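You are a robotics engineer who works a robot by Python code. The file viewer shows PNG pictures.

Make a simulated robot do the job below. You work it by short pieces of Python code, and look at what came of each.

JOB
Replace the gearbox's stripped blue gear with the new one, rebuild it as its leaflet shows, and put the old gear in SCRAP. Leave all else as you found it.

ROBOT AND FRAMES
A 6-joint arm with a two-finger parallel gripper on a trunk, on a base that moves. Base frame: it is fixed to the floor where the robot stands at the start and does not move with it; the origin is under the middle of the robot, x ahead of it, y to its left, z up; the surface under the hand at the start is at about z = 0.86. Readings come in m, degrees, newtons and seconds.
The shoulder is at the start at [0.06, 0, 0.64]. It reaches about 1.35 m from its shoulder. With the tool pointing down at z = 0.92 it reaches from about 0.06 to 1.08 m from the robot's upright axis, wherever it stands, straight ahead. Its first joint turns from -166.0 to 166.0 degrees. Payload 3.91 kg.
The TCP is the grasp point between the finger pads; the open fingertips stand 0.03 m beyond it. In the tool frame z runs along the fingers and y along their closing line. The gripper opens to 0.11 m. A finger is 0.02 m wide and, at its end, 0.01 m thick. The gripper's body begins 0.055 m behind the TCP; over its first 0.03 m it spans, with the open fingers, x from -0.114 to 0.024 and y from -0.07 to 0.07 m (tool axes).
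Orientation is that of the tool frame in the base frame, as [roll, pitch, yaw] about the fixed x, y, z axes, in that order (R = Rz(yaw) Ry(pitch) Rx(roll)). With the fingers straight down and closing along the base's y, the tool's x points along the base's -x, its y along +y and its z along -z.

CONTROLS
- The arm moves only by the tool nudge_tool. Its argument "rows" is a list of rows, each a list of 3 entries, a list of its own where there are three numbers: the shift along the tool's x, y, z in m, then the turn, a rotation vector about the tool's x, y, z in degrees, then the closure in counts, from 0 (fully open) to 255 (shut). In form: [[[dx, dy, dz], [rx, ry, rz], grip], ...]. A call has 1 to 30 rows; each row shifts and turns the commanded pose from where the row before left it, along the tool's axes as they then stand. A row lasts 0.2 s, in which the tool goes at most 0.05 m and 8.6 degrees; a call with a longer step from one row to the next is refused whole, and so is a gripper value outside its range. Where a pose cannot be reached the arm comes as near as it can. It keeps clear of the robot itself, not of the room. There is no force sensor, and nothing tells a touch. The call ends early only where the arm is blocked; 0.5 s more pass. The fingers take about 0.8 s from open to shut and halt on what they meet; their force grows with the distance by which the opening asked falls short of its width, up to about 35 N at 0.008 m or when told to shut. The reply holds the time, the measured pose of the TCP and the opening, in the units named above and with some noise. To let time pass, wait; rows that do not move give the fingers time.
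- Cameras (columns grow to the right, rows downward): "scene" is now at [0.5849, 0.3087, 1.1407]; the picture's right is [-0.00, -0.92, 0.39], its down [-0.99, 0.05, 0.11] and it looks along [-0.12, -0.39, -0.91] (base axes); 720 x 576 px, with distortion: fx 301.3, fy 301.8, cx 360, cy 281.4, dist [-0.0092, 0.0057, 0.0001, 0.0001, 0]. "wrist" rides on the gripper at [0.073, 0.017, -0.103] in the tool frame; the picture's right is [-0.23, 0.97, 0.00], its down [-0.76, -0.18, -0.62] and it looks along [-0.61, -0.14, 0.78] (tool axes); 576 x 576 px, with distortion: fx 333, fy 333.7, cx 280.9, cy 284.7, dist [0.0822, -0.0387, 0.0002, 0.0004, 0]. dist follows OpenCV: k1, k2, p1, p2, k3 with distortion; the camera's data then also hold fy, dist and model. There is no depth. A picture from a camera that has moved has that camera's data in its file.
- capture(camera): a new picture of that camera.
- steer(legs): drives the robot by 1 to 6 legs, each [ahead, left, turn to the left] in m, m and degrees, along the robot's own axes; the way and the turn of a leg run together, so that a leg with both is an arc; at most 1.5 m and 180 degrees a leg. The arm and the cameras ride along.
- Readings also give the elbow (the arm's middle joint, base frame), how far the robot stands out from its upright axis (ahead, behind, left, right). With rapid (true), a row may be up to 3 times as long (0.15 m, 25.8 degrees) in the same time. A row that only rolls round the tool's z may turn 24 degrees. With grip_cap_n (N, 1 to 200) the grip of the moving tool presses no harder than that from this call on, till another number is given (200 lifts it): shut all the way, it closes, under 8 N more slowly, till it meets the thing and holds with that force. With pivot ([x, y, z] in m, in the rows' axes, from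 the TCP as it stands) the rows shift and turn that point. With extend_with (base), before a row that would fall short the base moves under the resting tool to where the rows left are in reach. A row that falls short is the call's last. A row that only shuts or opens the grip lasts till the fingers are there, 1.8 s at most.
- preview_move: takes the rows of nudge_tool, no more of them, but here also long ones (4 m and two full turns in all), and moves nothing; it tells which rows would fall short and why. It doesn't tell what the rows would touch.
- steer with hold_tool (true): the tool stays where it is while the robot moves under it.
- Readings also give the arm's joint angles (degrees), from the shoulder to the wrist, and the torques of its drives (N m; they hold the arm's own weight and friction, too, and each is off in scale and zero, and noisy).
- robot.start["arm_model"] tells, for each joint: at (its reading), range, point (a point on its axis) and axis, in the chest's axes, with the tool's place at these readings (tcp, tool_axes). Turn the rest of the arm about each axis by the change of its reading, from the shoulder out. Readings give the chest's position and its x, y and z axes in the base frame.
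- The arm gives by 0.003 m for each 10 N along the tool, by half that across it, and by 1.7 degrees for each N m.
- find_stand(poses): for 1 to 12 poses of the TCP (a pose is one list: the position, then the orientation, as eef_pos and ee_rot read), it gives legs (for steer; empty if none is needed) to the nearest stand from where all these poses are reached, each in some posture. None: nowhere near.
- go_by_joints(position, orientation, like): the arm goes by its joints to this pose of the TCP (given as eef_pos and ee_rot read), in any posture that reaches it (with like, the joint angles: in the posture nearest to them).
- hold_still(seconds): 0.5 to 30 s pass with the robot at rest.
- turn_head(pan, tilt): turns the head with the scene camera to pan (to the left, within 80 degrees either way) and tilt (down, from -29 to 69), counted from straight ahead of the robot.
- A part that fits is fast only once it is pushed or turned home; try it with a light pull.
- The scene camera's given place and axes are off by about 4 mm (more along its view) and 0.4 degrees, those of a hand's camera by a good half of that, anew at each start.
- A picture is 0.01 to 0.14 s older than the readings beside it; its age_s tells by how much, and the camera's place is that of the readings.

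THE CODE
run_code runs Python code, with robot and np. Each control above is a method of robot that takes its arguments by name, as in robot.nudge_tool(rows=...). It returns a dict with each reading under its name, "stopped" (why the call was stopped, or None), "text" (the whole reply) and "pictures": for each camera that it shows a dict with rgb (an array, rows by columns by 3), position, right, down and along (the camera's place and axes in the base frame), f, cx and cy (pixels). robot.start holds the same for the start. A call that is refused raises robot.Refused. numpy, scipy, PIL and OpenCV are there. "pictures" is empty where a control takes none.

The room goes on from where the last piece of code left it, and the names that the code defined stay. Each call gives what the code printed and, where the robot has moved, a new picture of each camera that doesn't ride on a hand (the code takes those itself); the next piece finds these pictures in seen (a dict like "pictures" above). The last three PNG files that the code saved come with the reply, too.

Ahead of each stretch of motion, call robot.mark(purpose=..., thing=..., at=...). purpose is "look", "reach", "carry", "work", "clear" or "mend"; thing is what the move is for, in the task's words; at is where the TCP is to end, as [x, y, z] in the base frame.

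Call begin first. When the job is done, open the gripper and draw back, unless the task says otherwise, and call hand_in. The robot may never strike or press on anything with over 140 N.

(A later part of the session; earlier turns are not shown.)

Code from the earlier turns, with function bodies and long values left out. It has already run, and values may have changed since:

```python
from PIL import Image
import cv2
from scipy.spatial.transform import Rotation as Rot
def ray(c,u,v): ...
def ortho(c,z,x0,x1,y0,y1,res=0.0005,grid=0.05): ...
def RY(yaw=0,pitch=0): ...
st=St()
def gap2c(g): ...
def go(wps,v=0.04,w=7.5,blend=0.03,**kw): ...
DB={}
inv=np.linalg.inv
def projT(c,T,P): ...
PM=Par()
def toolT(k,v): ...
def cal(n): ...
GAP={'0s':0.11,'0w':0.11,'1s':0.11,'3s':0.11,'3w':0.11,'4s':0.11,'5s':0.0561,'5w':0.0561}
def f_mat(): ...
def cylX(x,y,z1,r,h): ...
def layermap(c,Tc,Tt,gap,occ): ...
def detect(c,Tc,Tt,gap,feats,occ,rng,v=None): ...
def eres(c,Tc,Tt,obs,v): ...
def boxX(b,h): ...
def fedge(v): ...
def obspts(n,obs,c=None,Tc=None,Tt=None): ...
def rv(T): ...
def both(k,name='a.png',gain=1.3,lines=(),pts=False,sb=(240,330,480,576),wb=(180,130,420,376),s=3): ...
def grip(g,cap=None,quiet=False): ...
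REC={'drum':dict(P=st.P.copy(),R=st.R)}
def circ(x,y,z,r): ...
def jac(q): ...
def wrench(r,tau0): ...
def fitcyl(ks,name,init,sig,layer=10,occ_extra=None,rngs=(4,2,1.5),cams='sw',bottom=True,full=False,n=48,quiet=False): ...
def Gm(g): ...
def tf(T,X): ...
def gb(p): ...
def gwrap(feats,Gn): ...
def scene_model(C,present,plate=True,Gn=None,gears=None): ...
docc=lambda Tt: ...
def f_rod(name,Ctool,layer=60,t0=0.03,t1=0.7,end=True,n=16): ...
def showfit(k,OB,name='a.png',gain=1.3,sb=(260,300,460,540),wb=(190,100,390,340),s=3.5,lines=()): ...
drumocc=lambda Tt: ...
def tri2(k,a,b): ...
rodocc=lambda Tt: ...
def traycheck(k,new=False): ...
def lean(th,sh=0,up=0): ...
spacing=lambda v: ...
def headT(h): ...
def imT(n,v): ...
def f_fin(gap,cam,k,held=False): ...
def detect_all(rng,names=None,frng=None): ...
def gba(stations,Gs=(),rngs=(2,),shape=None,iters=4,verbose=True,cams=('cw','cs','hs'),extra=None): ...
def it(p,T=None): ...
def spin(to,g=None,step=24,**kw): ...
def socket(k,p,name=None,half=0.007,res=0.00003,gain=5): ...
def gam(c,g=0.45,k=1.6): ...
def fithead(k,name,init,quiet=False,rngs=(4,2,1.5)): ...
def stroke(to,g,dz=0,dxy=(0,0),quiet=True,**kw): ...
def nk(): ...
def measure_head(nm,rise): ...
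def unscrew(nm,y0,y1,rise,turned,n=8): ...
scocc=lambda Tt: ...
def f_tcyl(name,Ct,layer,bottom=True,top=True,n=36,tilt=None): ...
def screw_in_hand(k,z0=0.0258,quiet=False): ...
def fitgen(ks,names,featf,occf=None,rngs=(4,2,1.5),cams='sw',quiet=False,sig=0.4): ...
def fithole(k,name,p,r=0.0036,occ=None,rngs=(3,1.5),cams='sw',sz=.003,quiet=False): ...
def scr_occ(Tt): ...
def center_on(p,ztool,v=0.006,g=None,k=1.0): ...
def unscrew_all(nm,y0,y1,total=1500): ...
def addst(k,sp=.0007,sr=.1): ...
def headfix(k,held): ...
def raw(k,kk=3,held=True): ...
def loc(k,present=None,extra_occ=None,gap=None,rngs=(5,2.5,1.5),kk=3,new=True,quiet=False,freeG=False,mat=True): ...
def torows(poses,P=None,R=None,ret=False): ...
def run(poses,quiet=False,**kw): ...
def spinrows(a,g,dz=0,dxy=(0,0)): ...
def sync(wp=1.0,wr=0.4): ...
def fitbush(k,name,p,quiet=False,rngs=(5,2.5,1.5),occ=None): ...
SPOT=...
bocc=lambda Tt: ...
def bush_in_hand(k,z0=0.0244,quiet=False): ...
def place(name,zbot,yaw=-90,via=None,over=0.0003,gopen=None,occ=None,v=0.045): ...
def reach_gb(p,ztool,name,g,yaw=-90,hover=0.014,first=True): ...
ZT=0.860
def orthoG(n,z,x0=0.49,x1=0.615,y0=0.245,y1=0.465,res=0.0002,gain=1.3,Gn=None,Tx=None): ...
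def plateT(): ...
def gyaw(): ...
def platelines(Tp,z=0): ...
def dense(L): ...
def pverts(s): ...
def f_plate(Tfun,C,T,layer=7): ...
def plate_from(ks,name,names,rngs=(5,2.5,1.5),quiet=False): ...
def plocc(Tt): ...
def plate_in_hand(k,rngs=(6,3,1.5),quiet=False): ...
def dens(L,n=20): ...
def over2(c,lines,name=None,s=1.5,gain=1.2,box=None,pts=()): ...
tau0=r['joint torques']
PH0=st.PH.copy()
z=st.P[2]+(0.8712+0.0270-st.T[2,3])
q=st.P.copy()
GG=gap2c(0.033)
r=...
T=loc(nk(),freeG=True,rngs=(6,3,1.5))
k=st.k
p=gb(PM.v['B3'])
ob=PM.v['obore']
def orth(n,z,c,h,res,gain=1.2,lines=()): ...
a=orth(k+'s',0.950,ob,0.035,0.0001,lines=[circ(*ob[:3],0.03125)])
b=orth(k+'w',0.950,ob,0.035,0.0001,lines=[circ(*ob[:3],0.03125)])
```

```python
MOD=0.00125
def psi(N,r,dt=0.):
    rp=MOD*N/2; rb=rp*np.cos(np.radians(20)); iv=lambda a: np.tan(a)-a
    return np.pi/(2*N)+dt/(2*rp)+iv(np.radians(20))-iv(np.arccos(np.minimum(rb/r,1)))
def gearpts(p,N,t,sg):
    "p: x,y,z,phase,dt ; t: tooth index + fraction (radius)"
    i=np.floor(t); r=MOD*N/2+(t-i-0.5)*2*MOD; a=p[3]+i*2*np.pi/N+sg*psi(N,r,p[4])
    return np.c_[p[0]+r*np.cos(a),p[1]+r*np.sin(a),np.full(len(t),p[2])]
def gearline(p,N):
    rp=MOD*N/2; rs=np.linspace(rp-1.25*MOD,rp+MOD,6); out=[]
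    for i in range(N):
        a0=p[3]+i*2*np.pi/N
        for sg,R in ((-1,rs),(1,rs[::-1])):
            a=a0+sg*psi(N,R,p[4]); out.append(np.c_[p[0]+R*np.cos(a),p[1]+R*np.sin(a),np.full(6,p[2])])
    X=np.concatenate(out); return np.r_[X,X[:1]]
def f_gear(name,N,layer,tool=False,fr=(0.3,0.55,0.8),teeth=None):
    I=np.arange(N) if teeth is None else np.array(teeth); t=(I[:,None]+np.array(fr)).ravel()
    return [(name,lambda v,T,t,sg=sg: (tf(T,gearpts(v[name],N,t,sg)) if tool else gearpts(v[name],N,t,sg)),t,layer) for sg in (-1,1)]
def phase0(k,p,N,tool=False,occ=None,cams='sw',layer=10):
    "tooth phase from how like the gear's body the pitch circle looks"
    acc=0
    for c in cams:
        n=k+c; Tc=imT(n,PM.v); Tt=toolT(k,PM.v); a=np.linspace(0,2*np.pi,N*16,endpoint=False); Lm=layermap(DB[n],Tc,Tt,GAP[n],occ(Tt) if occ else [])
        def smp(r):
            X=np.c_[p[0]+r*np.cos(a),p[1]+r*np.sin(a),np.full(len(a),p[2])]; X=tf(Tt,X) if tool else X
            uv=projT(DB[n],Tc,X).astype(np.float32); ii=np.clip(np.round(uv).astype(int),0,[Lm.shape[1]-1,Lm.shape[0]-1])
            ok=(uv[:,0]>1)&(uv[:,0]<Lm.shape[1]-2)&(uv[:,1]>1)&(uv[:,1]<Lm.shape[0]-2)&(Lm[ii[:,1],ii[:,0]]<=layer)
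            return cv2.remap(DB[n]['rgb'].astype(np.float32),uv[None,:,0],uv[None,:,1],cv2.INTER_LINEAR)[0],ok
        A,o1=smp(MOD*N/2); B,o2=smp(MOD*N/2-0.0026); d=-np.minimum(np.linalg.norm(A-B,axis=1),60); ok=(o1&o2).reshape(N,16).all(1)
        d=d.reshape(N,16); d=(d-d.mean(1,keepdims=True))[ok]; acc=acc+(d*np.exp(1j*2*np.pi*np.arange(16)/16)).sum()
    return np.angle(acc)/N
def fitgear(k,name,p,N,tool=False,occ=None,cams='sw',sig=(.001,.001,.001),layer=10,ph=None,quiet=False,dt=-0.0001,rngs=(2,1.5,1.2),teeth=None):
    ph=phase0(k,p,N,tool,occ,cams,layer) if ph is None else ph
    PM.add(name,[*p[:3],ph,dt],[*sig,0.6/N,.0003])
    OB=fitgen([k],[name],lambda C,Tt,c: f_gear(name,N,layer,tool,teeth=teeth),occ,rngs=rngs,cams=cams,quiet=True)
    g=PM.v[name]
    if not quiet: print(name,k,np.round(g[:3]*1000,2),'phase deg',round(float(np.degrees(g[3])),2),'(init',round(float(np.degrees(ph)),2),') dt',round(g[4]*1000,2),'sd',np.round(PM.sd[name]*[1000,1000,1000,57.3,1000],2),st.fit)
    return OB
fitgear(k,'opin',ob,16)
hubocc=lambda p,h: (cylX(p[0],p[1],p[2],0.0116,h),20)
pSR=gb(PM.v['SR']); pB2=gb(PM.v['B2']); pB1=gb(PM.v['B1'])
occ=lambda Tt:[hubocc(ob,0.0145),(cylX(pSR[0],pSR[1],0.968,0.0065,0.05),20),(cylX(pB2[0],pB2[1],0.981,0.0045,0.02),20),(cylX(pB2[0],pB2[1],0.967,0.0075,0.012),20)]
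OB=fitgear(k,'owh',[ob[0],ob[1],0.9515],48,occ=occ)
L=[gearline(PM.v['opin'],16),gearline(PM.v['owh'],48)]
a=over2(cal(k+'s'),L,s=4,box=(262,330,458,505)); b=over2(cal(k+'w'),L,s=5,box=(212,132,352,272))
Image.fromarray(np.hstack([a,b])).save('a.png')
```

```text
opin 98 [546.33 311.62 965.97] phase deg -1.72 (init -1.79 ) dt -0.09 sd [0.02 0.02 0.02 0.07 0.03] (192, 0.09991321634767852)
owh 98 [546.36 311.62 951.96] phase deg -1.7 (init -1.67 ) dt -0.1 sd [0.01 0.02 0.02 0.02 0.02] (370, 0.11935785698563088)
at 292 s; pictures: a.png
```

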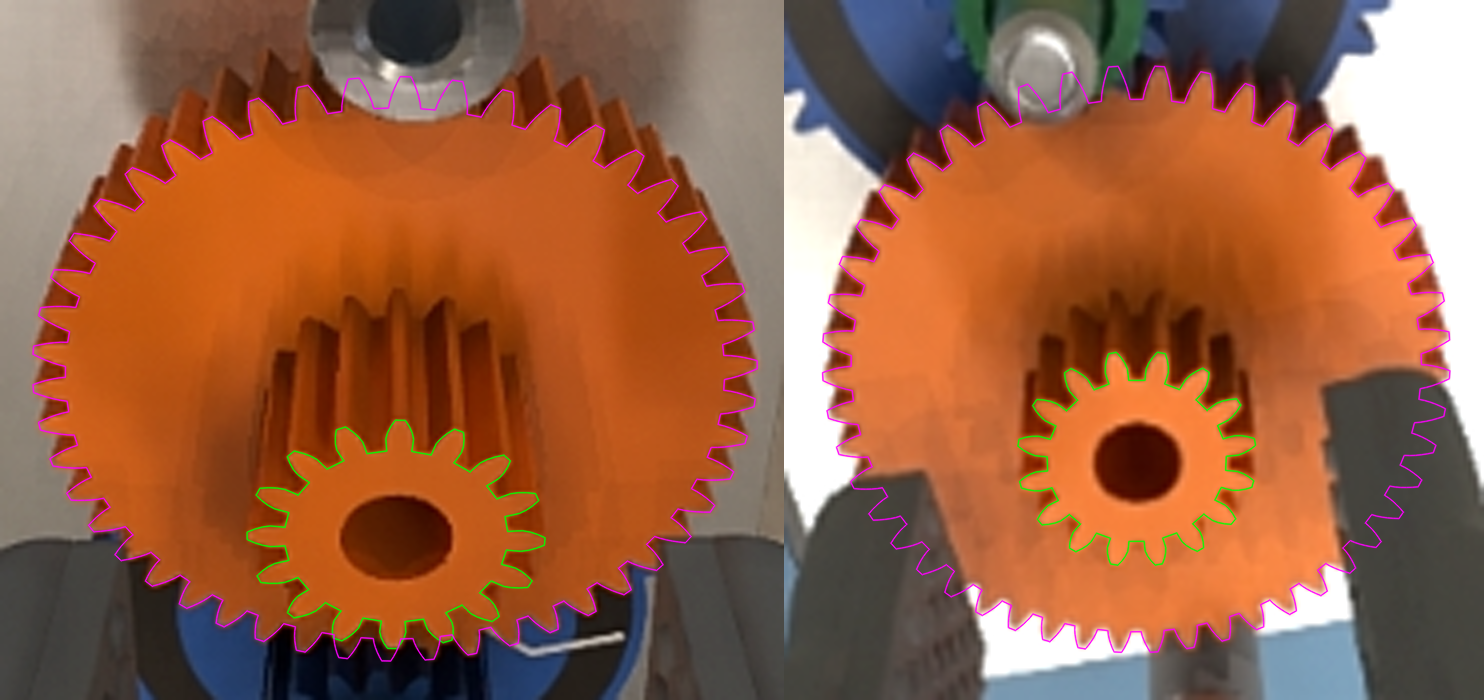

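```python
og=PM.v['owh']
oocc=lambda: [(cylX(og[0],og[1],0.952,0.0316,0.008),20),hubocc(ob,0.0145)]
OBs=fitcyl([k],'gsp',[pB2[0],pB2[1],0.967,0.0068,0.012],[.001,.001,.002,.001,.001],bottom=False,full=True,occ_extra=lambda Tt: oocc()+[(cylX(pB2[0],pB2[1],0.981,0.0042,0.014),20)],rngs=(5,3,1.5))
gs=PM.v['gsp']
occ=lambda Tt: oocc()+[(cylX(pB2[0],pB2[1],0.981,0.0045,0.02),20),(cylX(gs[0],gs[1],gs[2],gs[3]+0.0003,0.013),20)]
OB=fitgear(k,'bpin',[pB2[0],pB2[1],0.954],16,occ=occ,sig=(.001,.001,.001))
bp=PM.v['bpin']
occ2=lambda Tt: occ(Tt)+[hubocc(bp,0.0145),(cylX(pB1[0],pB1[1],0.967,0.0075,0.025),20)]
OB=fitgear(k,'bwh',[bp[0],bp[1],bp[2]-0.014],48,occ=occ2)
L=[gearline(PM.v['bpin'],16),gearline(PM.v['bwh'],48),circ(*gs[:4])]
a=over2(cal(k+'s'),L,s=5,box=(290,456,430,576),gain=1.6); b=over2(cal(k+'w'),L,s=3.75,box=(185,10,350,170))
Image.fromarray(np.hstack([a,b])).save('a.png')
print(np.round(pB2*1000,2),np.round(pB1*1000,2),np.round(gb(PM.v['drum'])*1000,2))
```

```text
gsp ['98'] [548.57 350.46 967.27   6.31  12.  ] sd [0.06 0.07 0.07 0.05 1.  ] n 40 med 0.48
bpin 98 [548.31 351.17 953.68] phase deg -1.8 (init -4.77 ) dt 0.02 sd [0.03 0.03 0.04 0.13 0.04] (101, 0.18854961921120786)
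bwh 98 [548.27 351.26 939.55] phase deg -1.9 (init -1.62 ) dt -0.1 sd [0.03 0.02 0.06 0.04 0.03] (168, 0.11587105425338813)
[548.07 351.04 980.69] [549.51 391.17 980.78] [546.62 311.15 998.09]
at 292 s; pictures: a.png
```

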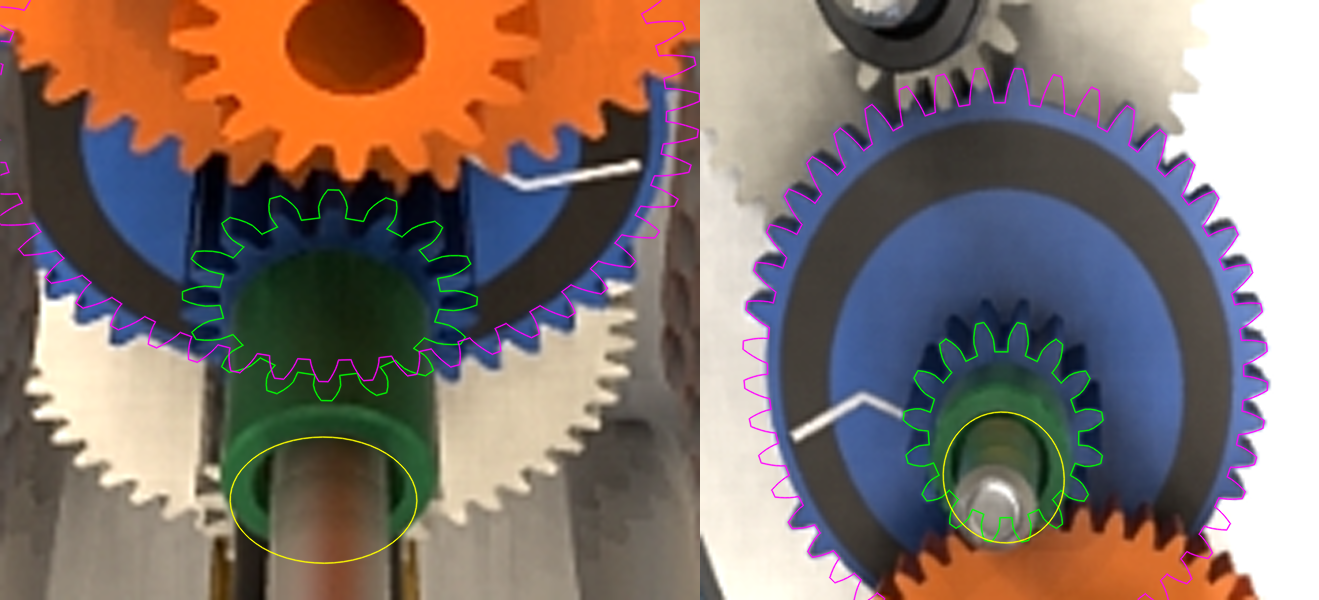

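```python
REC['orange0']=dict(pin=PM.v['opin'].copy(),wh=PM.v['owh'].copy(),G=PM.v[st.G].copy()); REC['blue0']=dict(pin=PM.v['bpin'].copy(),wh=PM.v['bwh'].copy())
center_on(PM.v['opin'],0.0200,v=0.010,g=gap2c(0.029))
T=loc(nk(),freeG=True,rngs=(5,2.5,1.5)); k=st.k
OB=fitgear(k,'opin',PM.v['opin'],16,ph=PM.v['opin'][3]); print(it(PM.v['opin']))
both(k,'a.png',sb=(240,330,480,576),wb=(170,90,410,336),s=3)
```

```text
t 293.6 pos [0.5476 0.3134 0.9848] rot [-180.0, -0.2, 90.0] gap 0.0289 stopped None | meas-cmd mm [ 0.9  1.3 -0.1] deg [0.18 0.04 0.01]
   q [-32.7, -1.8, 0.0, 101.0, 0.2, 80.5, 122.8] tau [-1.88, -29.85, -0.42, -18.16, 0.02, -0.24, 0.15]
99 tool [546.73 312.22 985.48] true-cmd [-0.01  0.1   0.57] [ 0.24  0.01 -0.08] n 268 med 0.09 bad 0.0 hd [0.05 0.06] fg [-0.05 -0.16] G [ -3.8   -1.9  -27.14]
opin 99 [546.35 311.69 965.92] phase deg -1.73 (init -1.72 ) dt -0.06 sd [0.01 0.02 0.02 0.06 0.02] (187, 0.12225675484153159)
[-0.63 -0.39 19.55]
at 294 s; pictures: scene, a.png
```

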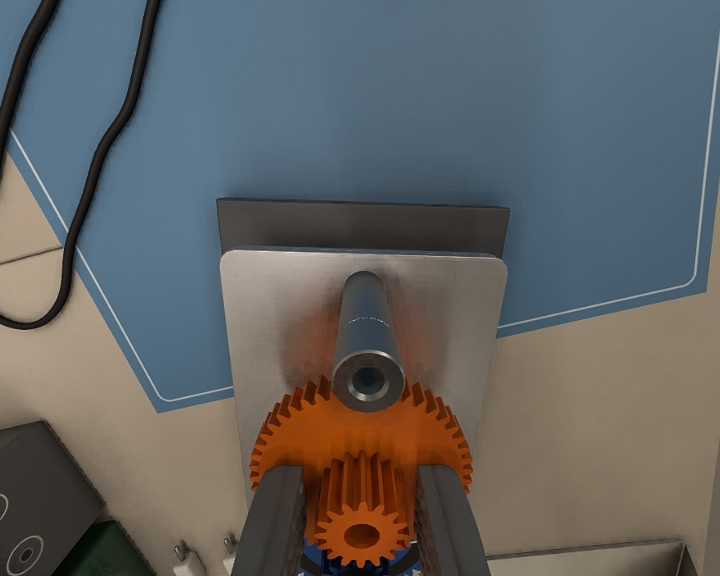

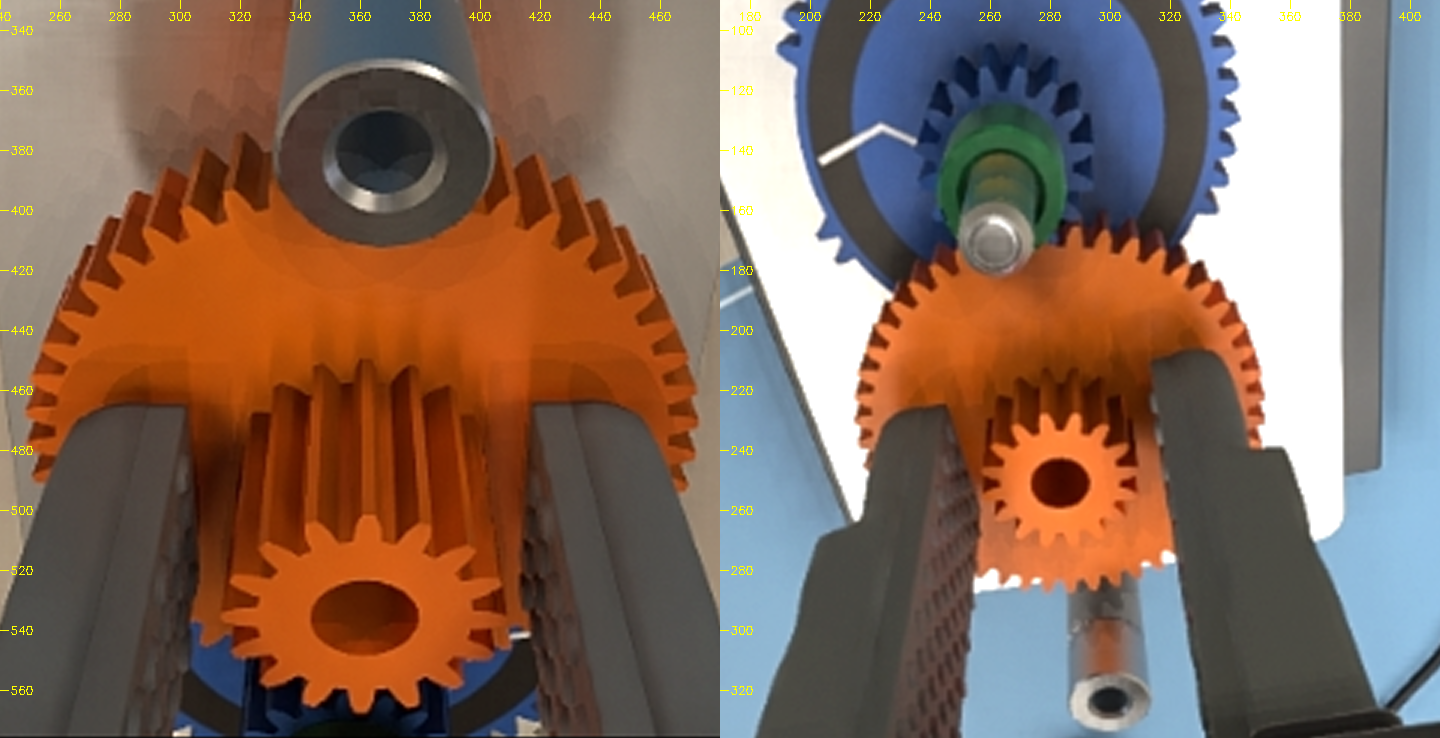

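```python
x,y=SPOT['orange']; robot.mark(purpose='carry',thing='orange gear',at=[float(x),float(y),0.902])
r=grip(255,cap=18); tau0=r['joint torques']
p0=st.P.copy()
r=go([(p0+[0,0,0.0015],None,None),(p0+[0,-0.0015,0.005],None,None),(p0+[0,-0.002,0.02],None,None),(p0+[0,-0.002,0.04],None,None)],v=[0.002,0.004,0.01,0.02],blend=0.001); print(wrench(r,tau0))
st.gears=[0,1]
gocc=lambda Tt:[(tf(Tt,cylX(0,0,0.042,0.0318,0.009)),50),(tf(Tt,cylX(0,0,0.034,0.0116,0.015)),51)]
T=loc(nk(),extra_occ=gocc,freeG=True); k=st.k
def gear_in_hand(k,z0=0.0196,quiet=False,ph=None,teeth=None):
    fitgear(k,'hp',[0,0,z0],16,tool=True,layer=70,sig=(.001,.001,.001),quiet=quiet,ph=ph); h=PM.v['hp']
    occ=lambda Tt:[(tf(Tt,cylX(h[0],h[1],h[2]+0.0145,0.0116,0.0145)),71)]
    return fitgear(k,'hw',[h[0],h[1],h[2]+0.014],48,tool=True,layer=70,occ=occ,ph=h[3],quiet=quiet,teeth=teeth)
OB=gear_in_hand(k)
L=[tf(st.T,gearline(PM.v['hp'],16)),tf(st.T,gearline(PM.v['hw'],48))]
a=over2(cal(k+'s'),L,s=2.5,box=(220,276,500,576),gain=1.3); b=over2(cal(k+'w'),L,s=2.5,box=(150,30,430,330))
Image.fromarray(np.hstack([a,b])).save('a.png')
```

```text
t 294.6 pos [0.5476 0.3133 0.9849] rot [-179.9, -0.1, 90.0] gap 0.018 stopped None | meas-cmd mm [ 0.9  1.2 -0. ] deg [0.08 0.14 0.01]
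   q [-32.7, -1.8, 0.0, 100.9, 0.2, 80.7, 122.8] tau [-1.5, -29.81, 0.74, -18.7, 0.05, -0.25, 0.06]
t 296.2 pos [0.5467 0.3114 1.0255] rot [179.8, 0.0, 89.9] gap 0.0179 stopped None | meas-cmd mm [-0.   1.3  0.6] deg [-0.02 -0.16 -0.09]
   q [-32.7, -2.2, 0.0, 97.2, -0.1, 84.6, 122.8] tau [-1.63, -29.34, -0.35, -17.91, 0.2, -0.13, 0.02]
[-0.61 -0.13 -1.22  0.09  0.06  0.04]
100 tool [ 546.29  310.17 1025.19] true-cmd [-0.42  0.06  0.28] [ 0.1  -0.16 -0.06] n 325 med 0.12 bad 0.02 hd [0.03 0.02] fg [-0.18  0.67] G [ -3.79  -2.07 -26.09]
hp 100 [-0.61 -0.06 19.22] phase deg 1.42 (init 1.56 ) dt -0.13 sd [0.05 0.02 0.03 0.09 0.03] (84, 0.15137405777376534)
hw 100 [-6.200e-01  2.000e-02  3.319e+01] phase deg 1.39 (init 1.42 ) dt -0.11 sd [0.02 0.01 0.02 0.02 0.02] (339, 0.1081757637605792)
at 296 s; pictures: scene, a.png
```

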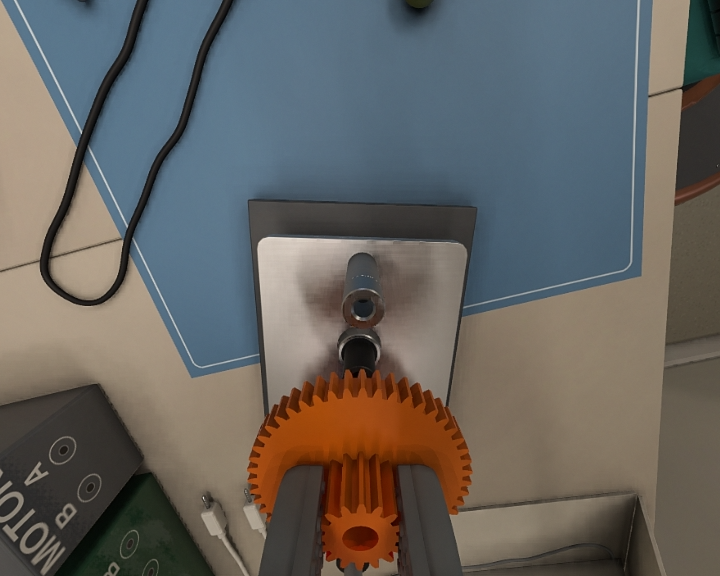

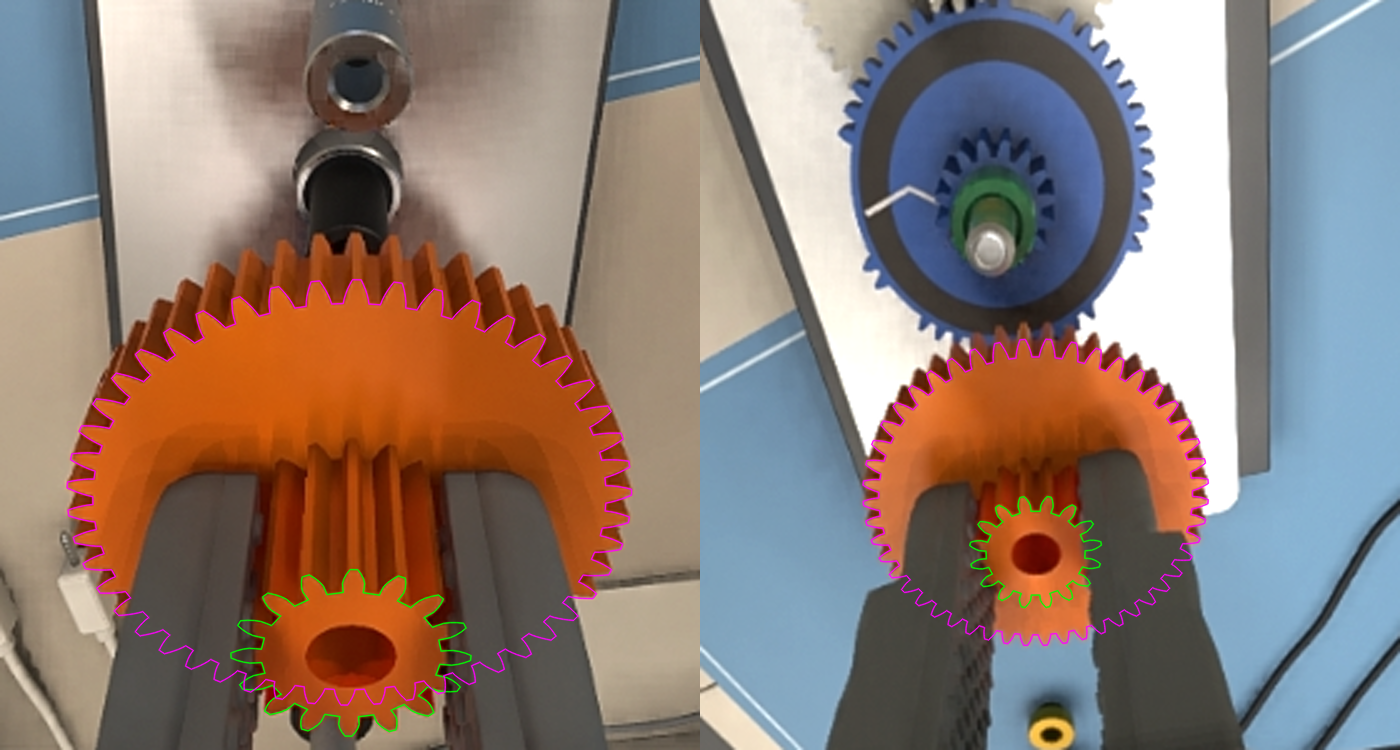

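```python
c=cal(k+'s'); o,d=ray(c,220+350/2.5,276+233/2.5); Ti=inv(st.T); o=tf(Ti,o); d=Ti[:3,:3]@d
t=(PM.v['hw'][0]-0.03125-o[0])/d[0]; zb=(o+t*d)[2]; print('wheel bottom in tool',zb)
assert 0.039<zb<0.045
w=place('orange',zb,occ=gocc,over=0.0002)
k=st.k; Image.fromarray(DB[k+'w']['rgb']).save('w.png')
```

```text
wheel bottom in tool 0.040873109229692894
101 tool [441.92 140.71 908.32] true-cmd [-0.03  0.73  0.44] [ 0.09 -0.14 -0.02] n 64 med 0.07 bad 0.02 hd [ 0.01 -0.03] fg [ 0.03 -0.06] 
t 300.5 pos [0.443  0.1401 0.8995] rot [179.8, -0.1, 89.9] gap 0.0179 stopped None | meas-cmd mm [ 1.1 -0.6 -1.2] deg [ 0.05 -0.22 -0.08]
   q [-20.2, -17.3, 0.0, 124.1, 0.0, 73.0, 110.3] tau [-0.91, -9.68, 0.54, -18.41, 0.12, -0.16, 0.06]
touch [ 0.77 -1.22  1.52]
at 301 s; pictures: scene, w.png
```

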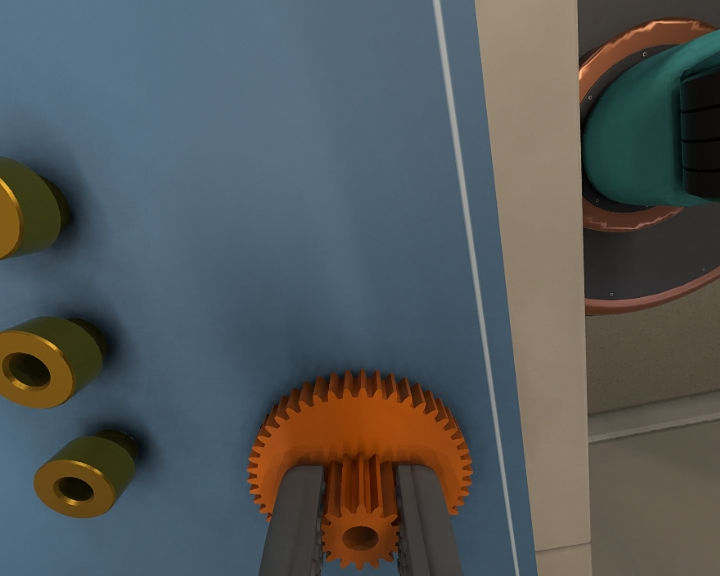

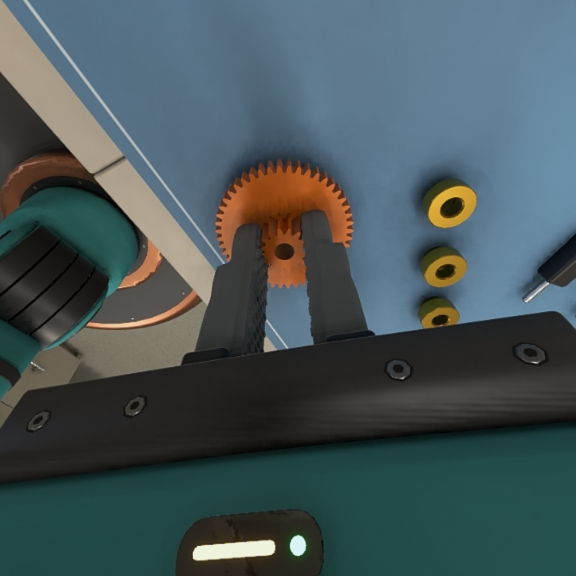

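```python
robot.mark(purpose='clear',thing='orange gear',at=[0.442,0.14,0.94])
grip(gap2c(0.029),quiet=True)
T=loc(nk(),rngs=(5,2.5,1.5),extra_occ=gocc); k=st.k
OB=gear_in_hand(k,ph=PM.v['hp'][3]); REC['orangeSpot']=dict(k=k,P=st.P.copy(),T=T.copy(),top=tf(T,PM.v['hp'][:3])); print(REC['orangeSpot']['top'])
pB2=gb(PM.v['B2'])
T=reach_gb([pB2[0],pB2[1],0.9645],0.022,'green spacer',gap2c(0.025),hover=0.016); k=st.k
both(k,'a.png',sb=(240,280,480,576),wb=(170,40,410,336),s=3)
```

```text
102 tool [442.59 140.24 900.45] true-cmd [ 0.67 -0.47 -0.27] [ 0.06 -0.1  -0.03] n 63 med 0.06 bad 0.0 hd [ 0.02 -0.02] fg [-0.01 -0.03] 
hp 102 [-0.89  0.14 19.4 ] phase deg 1.45 (init 1.42 ) dt -0.1 sd [0.02 0.01 0.02 0.06 0.02] (179, 0.101392957137846)
hw 102 [-0.87  0.16 33.41] phase deg 1.42 (init 1.45 ) dt -0.07 sd [0.02 0.01 0.02 0.02 0.02] (317, 0.09644392396141693)
[0.44276215 0.13938549 0.88104752]
103 tool [ 548.17  350.67 1002.55] true-cmd [ 0.04 -0.23  0.01] [ 0.1   0.15 -0.14] n 321 med 0.11 bad 0.01 hd [0.05 0.08] fg [-0.06  0.05] G [ -3.85  -1.78 -26.42]
at 305 s; pictures: scene, a.png
```

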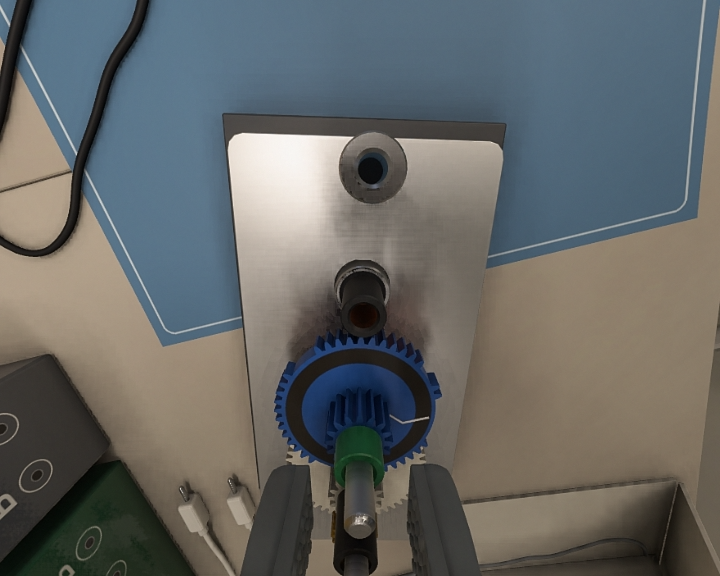

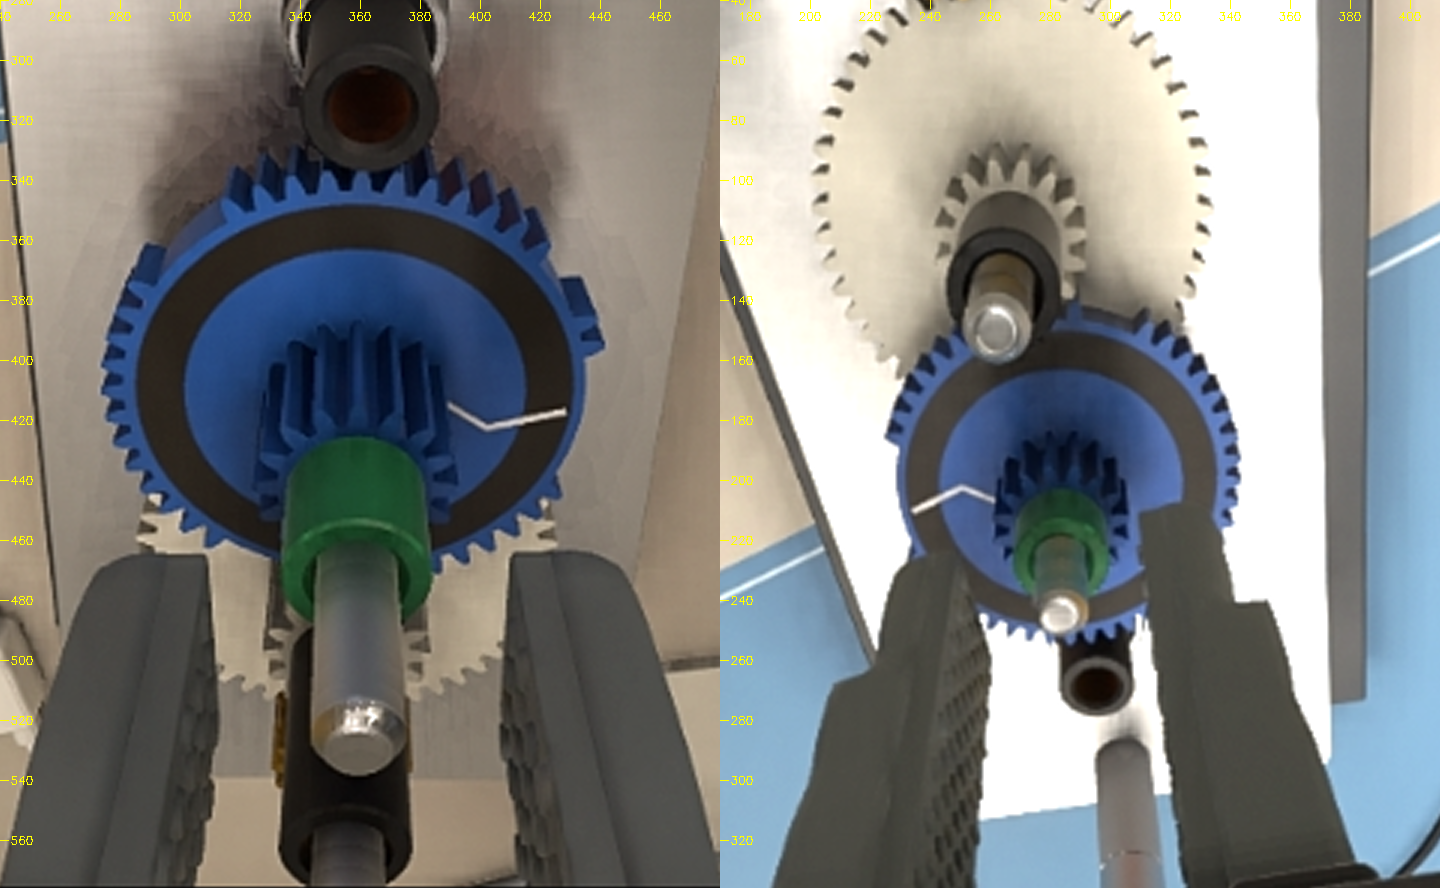

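```python
pB1=gb(PM.v['B1']); pB2=gb(PM.v['B2']); pB3=gb(PM.v['B3'])
so=lambda p,z0=0.9808,h=0.018:(cylX(p[0],p[1],z0,0.0042,h),20)
OB1=fitcyl([k],'gsp',[pB2[0],pB2[1],0.964,0.0073,0.0105],[.001,.001,.002,.001,.002],bottom=True,full=False,occ_extra=lambda Tt:[so(pB2)],rngs=(4,2,1.5))
OB2=fithole(k,'lbs',[pB3[0],pB3[1],0.944],r=0.0073,rngs=(5,2.5,1.5))
OB3=fithole(k,'lbi',PM.v['lbs'],r=0.0047,rngs=(3,2,1.5))
OB4=fitcyl([k],'ubs',[pB1[0],pB1[1],0.964,0.0073,0.022],[.001,.001,.002,.001,.002],bottom=True,full=False,occ_extra=lambda Tt:[so(pB1),so(pB2),(cylX(*PM.v['gsp']),20)],rngs=(4,2,1.5))
OB5=fithole(k,'sh2',[pB2[0],pB2[1],0.9808],r=0.0025,rngs=(3,1.5),sz=.0005)
OB6=fitcyl([k],'shm',[pB2[0],pB2[1],0.9793,0.004,0.0],[.001,.001,.001,.0001,1e-5],bottom=False,full=False,rngs=(3,2,1.5))
OB7=fitcyl([k],'shw',[pB1[0],pB1[1],0.9793,0.004,0.0],[.001,.001,.001,.0001,1e-5],bottom=False,full=False,rngs=(3,2,1.5))
L=[circ(*PM.v[n][:4]) for n in ['gsp','lbs','lbi','ubs','sh2','shm','shw']]
a=over2(cal(k+'s'),L,s=2.8,box=(290,246,430,576),gain=1.8); b=over2(cal(k+'w'),L,s=4.4,box=(220,90,350,300))
a2=over2(cal(k+'s'),L,s=9.24,box=(322,246,402,346),gain=2.2)
Image.fromarray(np.hstack([a,b,a2])).save('a.png')
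```

```text
gsp ['103'] [548.28 351.47 965.52   7.34  10.83] sd [0.03 0.05 0.1  0.05 0.2 ] n 58 med 0.21
lbs ['103'] [546.54 311.6  943.62   7.39   0.  ] sd [0.04 0.05 0.09 0.03 0.01] n 54 med 0.3
lbi ['103'] [546.44 311.11 943.25   4.87   0.  ] sd [0.05 0.05 0.09 0.04 0.01] n 56 med 0.31
ubs ['103'] [549.75 391.21 965.49   7.45  20.98] sd [0.03 0.05 0.09 0.04 0.24] n 46 med 0.11
sh2 ['103'] [548.14 351.72 980.77   2.83   0.  ] sd [0.03 0.04 0.03 0.02 0.01] n 57 med 0.21
shm ['103'] [548.21 352.19 979.65   3.86   0.  ] sd [0.04 0.06 0.07 0.05 0.01] n 43 med 0.5
shw ['103'] [549.57 391.22 979.48   4.05   0.  ] sd [0.13 0.27 0.92 0.05 0.01] n 24 med 0.05
at 305 s; pictures: a.png
```

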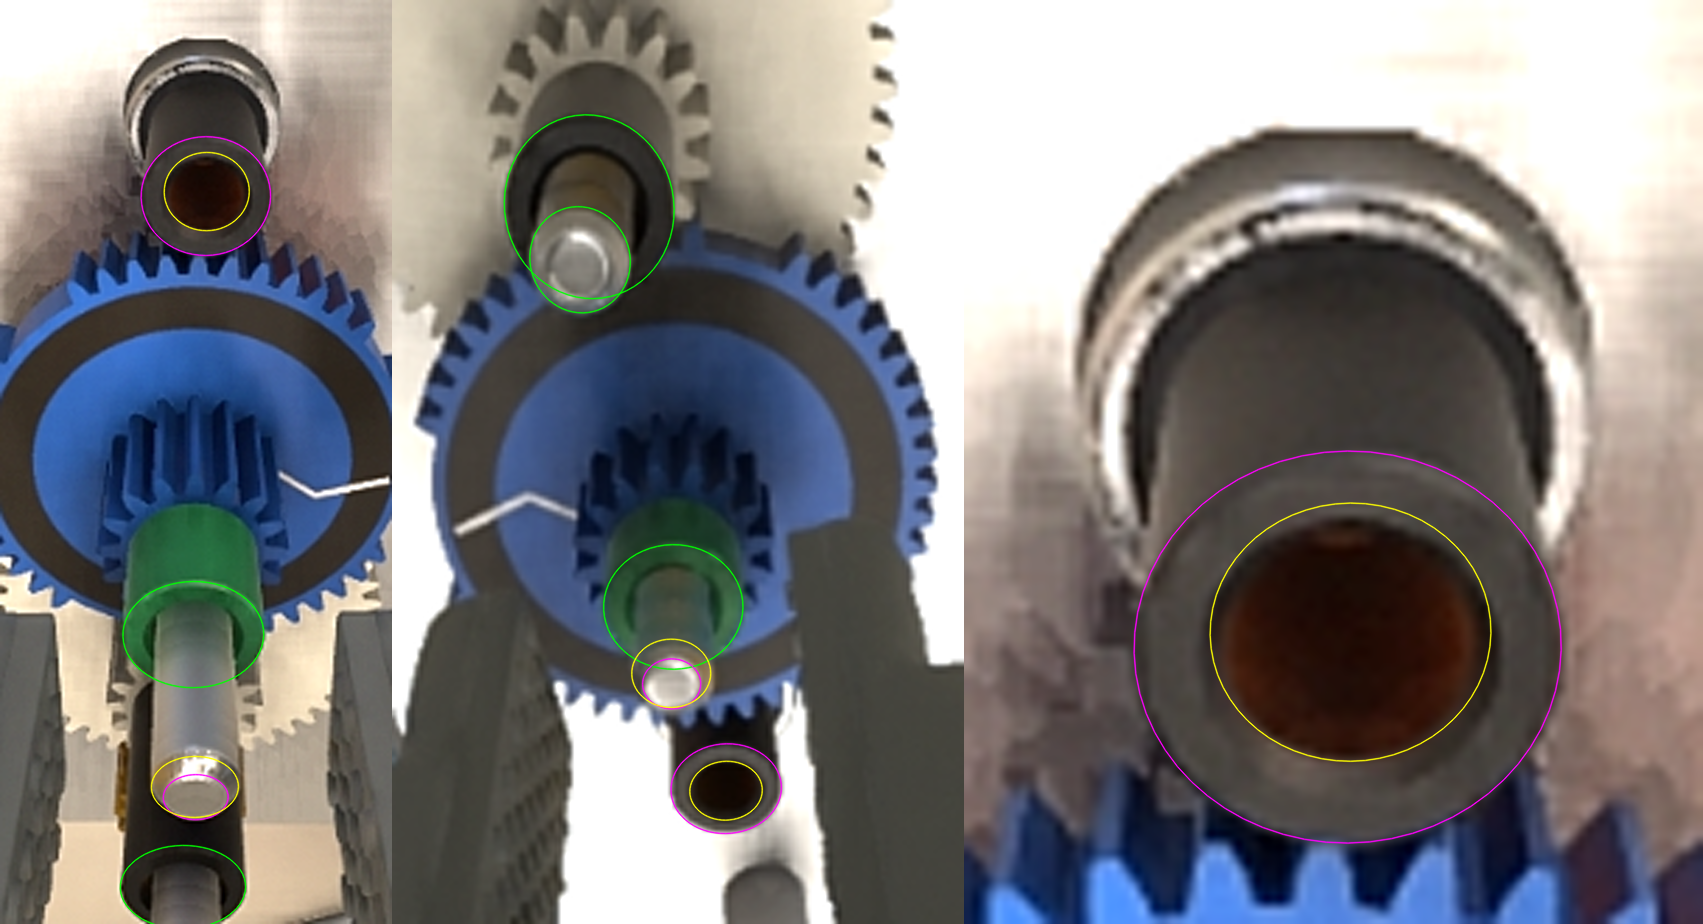

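```python
REC['lbs']=PM.v['lbs'].copy(); REC['ubs']=PM.v['ubs'].copy(); REC['gsp0']=PM.v['gsp'].copy()
center_on(PM.v['gsp'],0.0222,v=0.009,g=gap2c(0.022))
T=loc(nk(),freeG=True,rngs=(5,2.5,1.5)); k=st.k
g0=PM.v['gsp'].copy()
OB1=fitcyl([k],'gsp',[*g0[:3],0.0074,0.0115],[.001,.001,.0005,.0001,.001],bottom=True,full=False,occ_extra=lambda Tt:[so(pB2)],rngs=(4,2,1.5)); print(it(PM.v['gsp']))
showfit(k,OB1,'a.png',sb=(260,376,460,576),wb=(190,130,390,330))
```

```text
t 305.9 pos [0.5497 0.3526 0.9875] rot [180.0, 0.0, 89.8] gap 0.0213 stopped None | meas-cmd mm [ 1.4  1.  -0.2] deg [-0.05 -0.02 -0.18]
   q [-35.8, 0.4, 0.0, 98.3, 0.0, 81.1, 126.0] tau [-1.03, -32.46, 0.39, -18.56, 0.0, -0.18, 0.05]
104 tool [548.91 351.36 988.1 ] true-cmd [ 0.58 -0.25  0.36] [-0.07 -0.05 -0.16] n 297 med 0.15 bad 0.02 hd [0.03 0.04] fg [-0.02  0.23] G [ -3.81  -1.84 -26.55]
gsp ['104'] [548.46 351.6  965.29   7.48  10.2 ] sd [0.02 0.04 0.07 0.03 0.11] n 63 med 0.1
[ 0.25 -0.47 22.81]
at 306 s; pictures: scene, a.png
```

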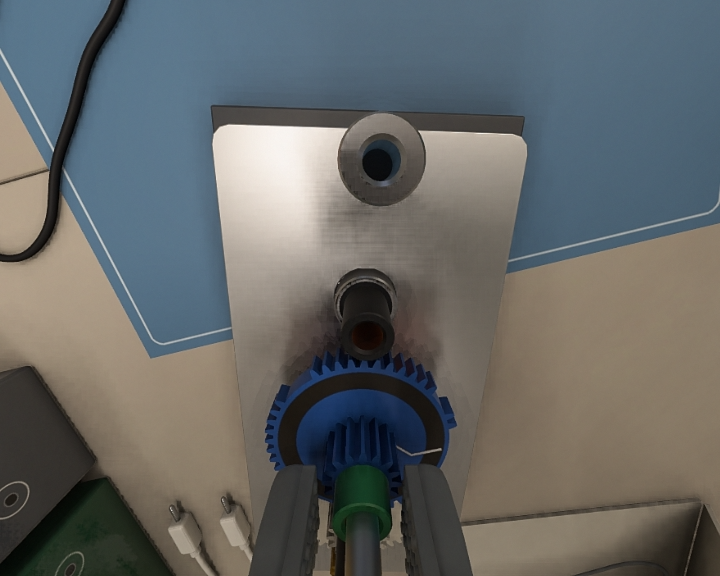

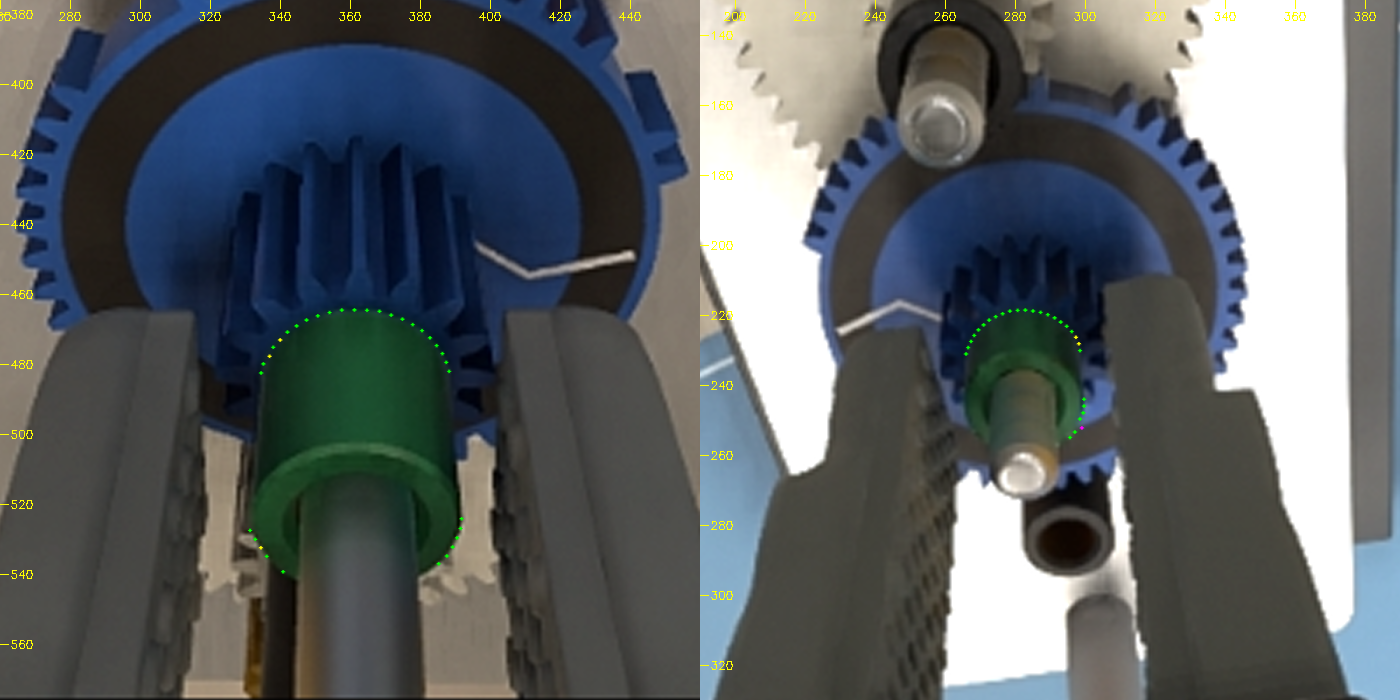

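```python
x,y=SPOT['green']; robot.mark(purpose='carry',thing='green spacer',at=[float(x),float(y),0.894])
r=grip(255,cap=18,quiet=True); tau0=r['joint torques']; print(r['finger_gap'])
p0=st.P.copy()
r=go([(p0+[-0.0003,0,0.012],None,None)],v=0.006); print(wrench(r,tau0))
spocc=lambda Tt:[(tf(Tt,cylX(0,0,0.0348,0.0078,0.0125)),50)]
T=loc(nk(),extra_occ=spocc,freeG=True); k=st.k
OB=fithole(k,'sh2',[pB2[0],pB2[1],0.9808],r=0.0028,rngs=(4,2,1.5),sz=.002)
both(k,'a.png',sb=(260,376,460,576),wb=(190,130,390,330),s=3.5)
```

```text
0.0139
t 308.4 pos [0.5481 0.3523 0.9991] rot [-179.9, 0.1, 89.8] gap 0.0139 stopped None | meas-cmd mm [ 0.1  0.7 -0.6] deg [-0.14  0.08 -0.18]
   q [-35.9, 0.4, 0.0, 97.1, -0.1, 82.5, 126.1] tau [-1.19, -33.27, -0.31, -18.62, 0.08, -0.08, 0.04]
[0.02 0.03 0.79 0.05 0.1  0.05]
105 tool [547.91 351.19 999.59] true-cmd [-0.12 -0.41 -0.15] [-0.23  0.06 -0.18] n 332 med 0.13 bad 0.02 hd [0.04 0.06] fg [0.08 0.22] G [ -3.8   -1.81 -26.73]
sh2 ['105'] [548.1  351.72 980.72   2.81   0.  ] sd [0.03 0.04 0.03 0.02 0.01] n 56 med 0.22
at 308 s; pictures: scene, a.png
```

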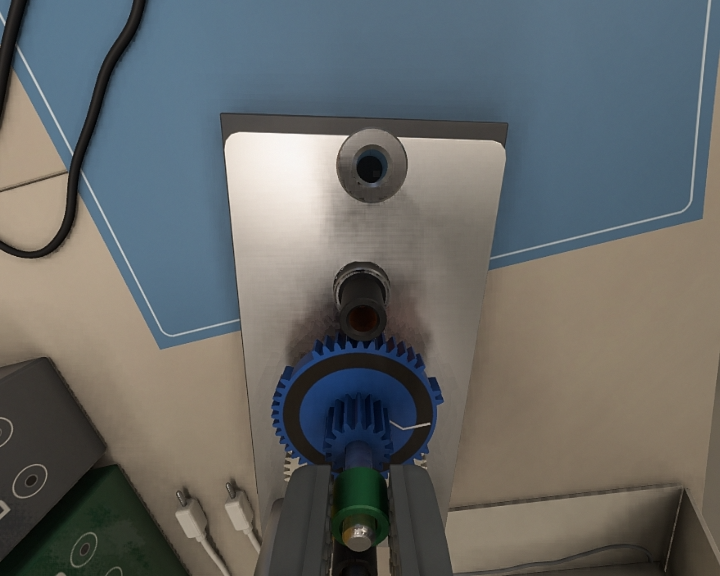

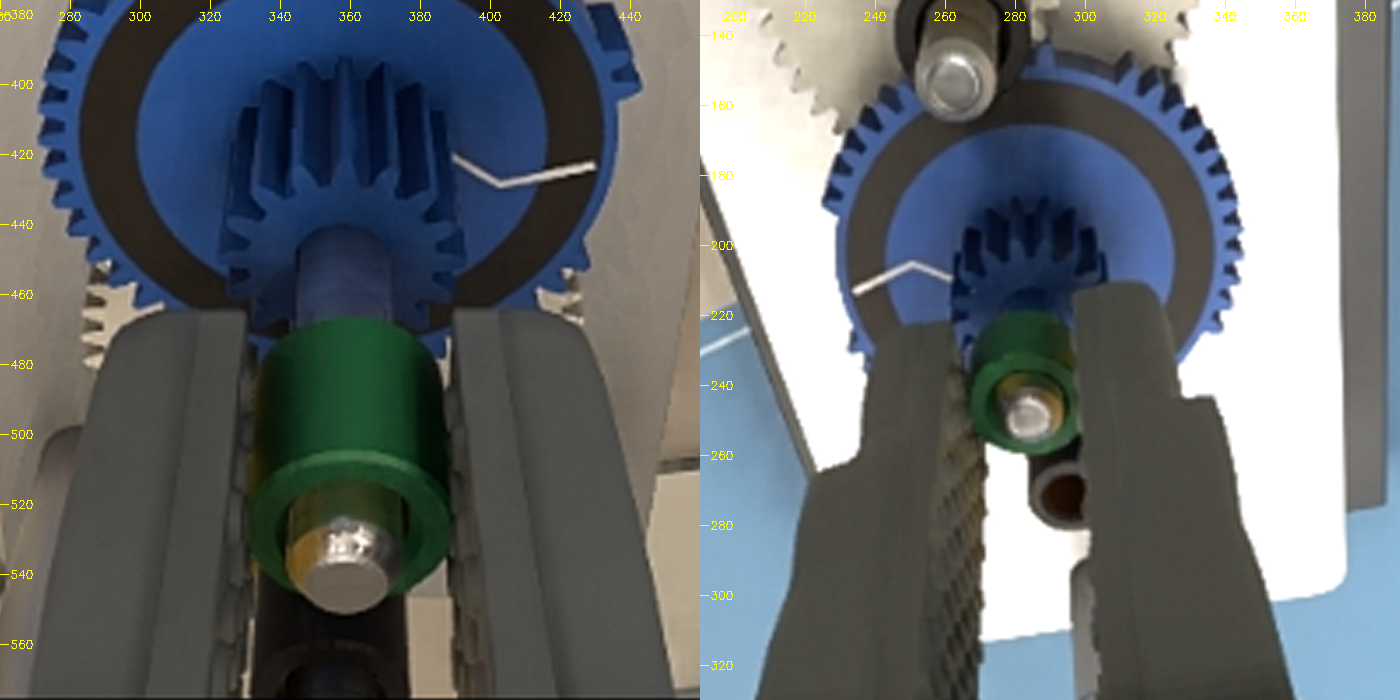

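```python
def spacer_in_hand(k,z0=0.0228,quiet=False,occ=None):
    PM.add('sp',[0,0,z0,0.00748,0.0105],[.002,.001,.002,.00005,.0005])
    return fitgen([k],['sp'],lambda C,Tt,c: f_tcyl('sp',tf(inv(Tt),C),70,n=48),occ,quiet=quiet)
OB=spacer_in_hand(k,occ=lambda Tt:[(cylX(pB2[0],pB2[1],0.9808,0.0042,0.004),80)])
ims=[]
for n in ['102w','100s','94s']:
    im=ortho(cal(n),0.860,0.38,0.66,-0.02,0.24,res=0.0006)
    for s,(x,y) in SPOT.items(): cv2.circle(im,(int((0.24-y)/0.0006),int((0.66-x)/0.0006)),int((0.031 if s in('old','orange') else 0.01)/0.0006),(255,0,255),1)
    ims.append(im)
Image.fromarray(np.hstack(ims)).save('a.png')
```

```text
sp ['105'] [ 4.200e-01 -2.000e-02  2.222e+01  7.470e+00  1.023e+01] sd [0.05 0.06 0.11 0.05 0.14] n 29 med 0.14
at 308 s; pictures: a.png
```

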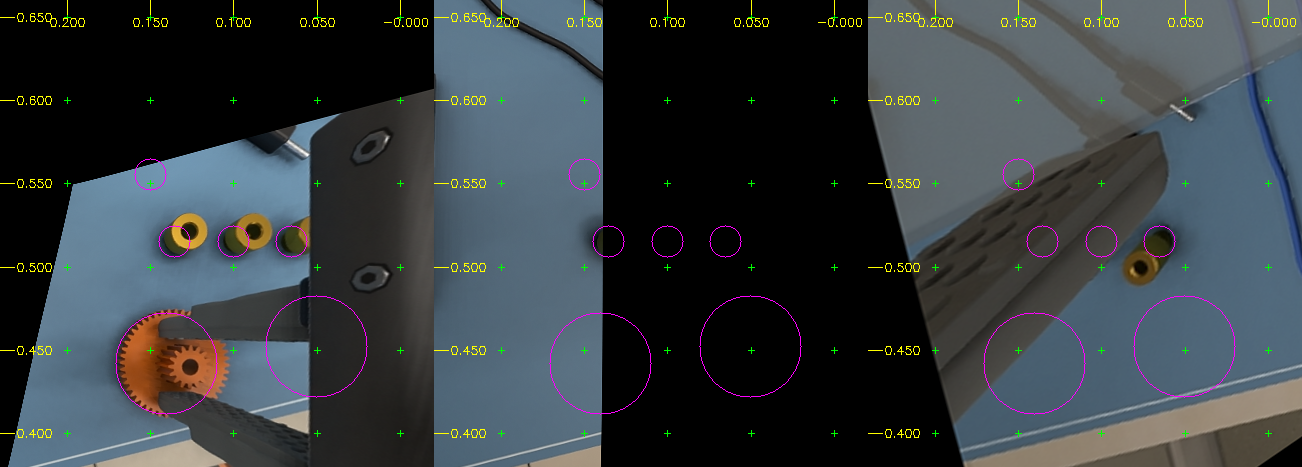

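```python
p0=st.P.copy()
w=place('green',0.0340,via=[(p0+[0,0,0.026],None,None),([p0[0],0.27,1.025],None,None)] if False else None,occ=spocc) if False else None
x,y=SPOT['green']; z=ZT+0.0340
r=go([(p0+[0,0,0.02],None,None),(p0+[0,0,0.036],None,None),([x,0.20,1.02],RY(-90),None),([x,y,z+0.04],None,None),([x,y,z+0.007],None,None)],v=[0.012,0.025,0.045,0.04,0.014],blend=[0.0,0.012,0.04,0.015],quiet=True); tau0=r['joint torques']
T=loc(nk(),extra_occ=spocc,rngs=(6,3,1.5)); sync(1.0,0.3); k=st.k
OB=spacer_in_hand(k,z0=0.0222)
showfit(k,OB,'a.png',sb=(260,376,460,576),wb=(190,130,390,330))
```

```text
106 tool [554.85 148.85 900.47] true-cmd [-0.18 -1.13 -0.51] [-0.14  0.07 -0.15] n 45 med 0.18 bad 0.07 hd [0.09 0.02] fg [-0.31  0.54] 
sp ['106'] [ 0.36 -0.19 22.22  7.42 10.38] sd [0.04 0.04 0.04 0.04 0.09] n 51 med 0.14
at 311 s; pictures: scene, a.png
```

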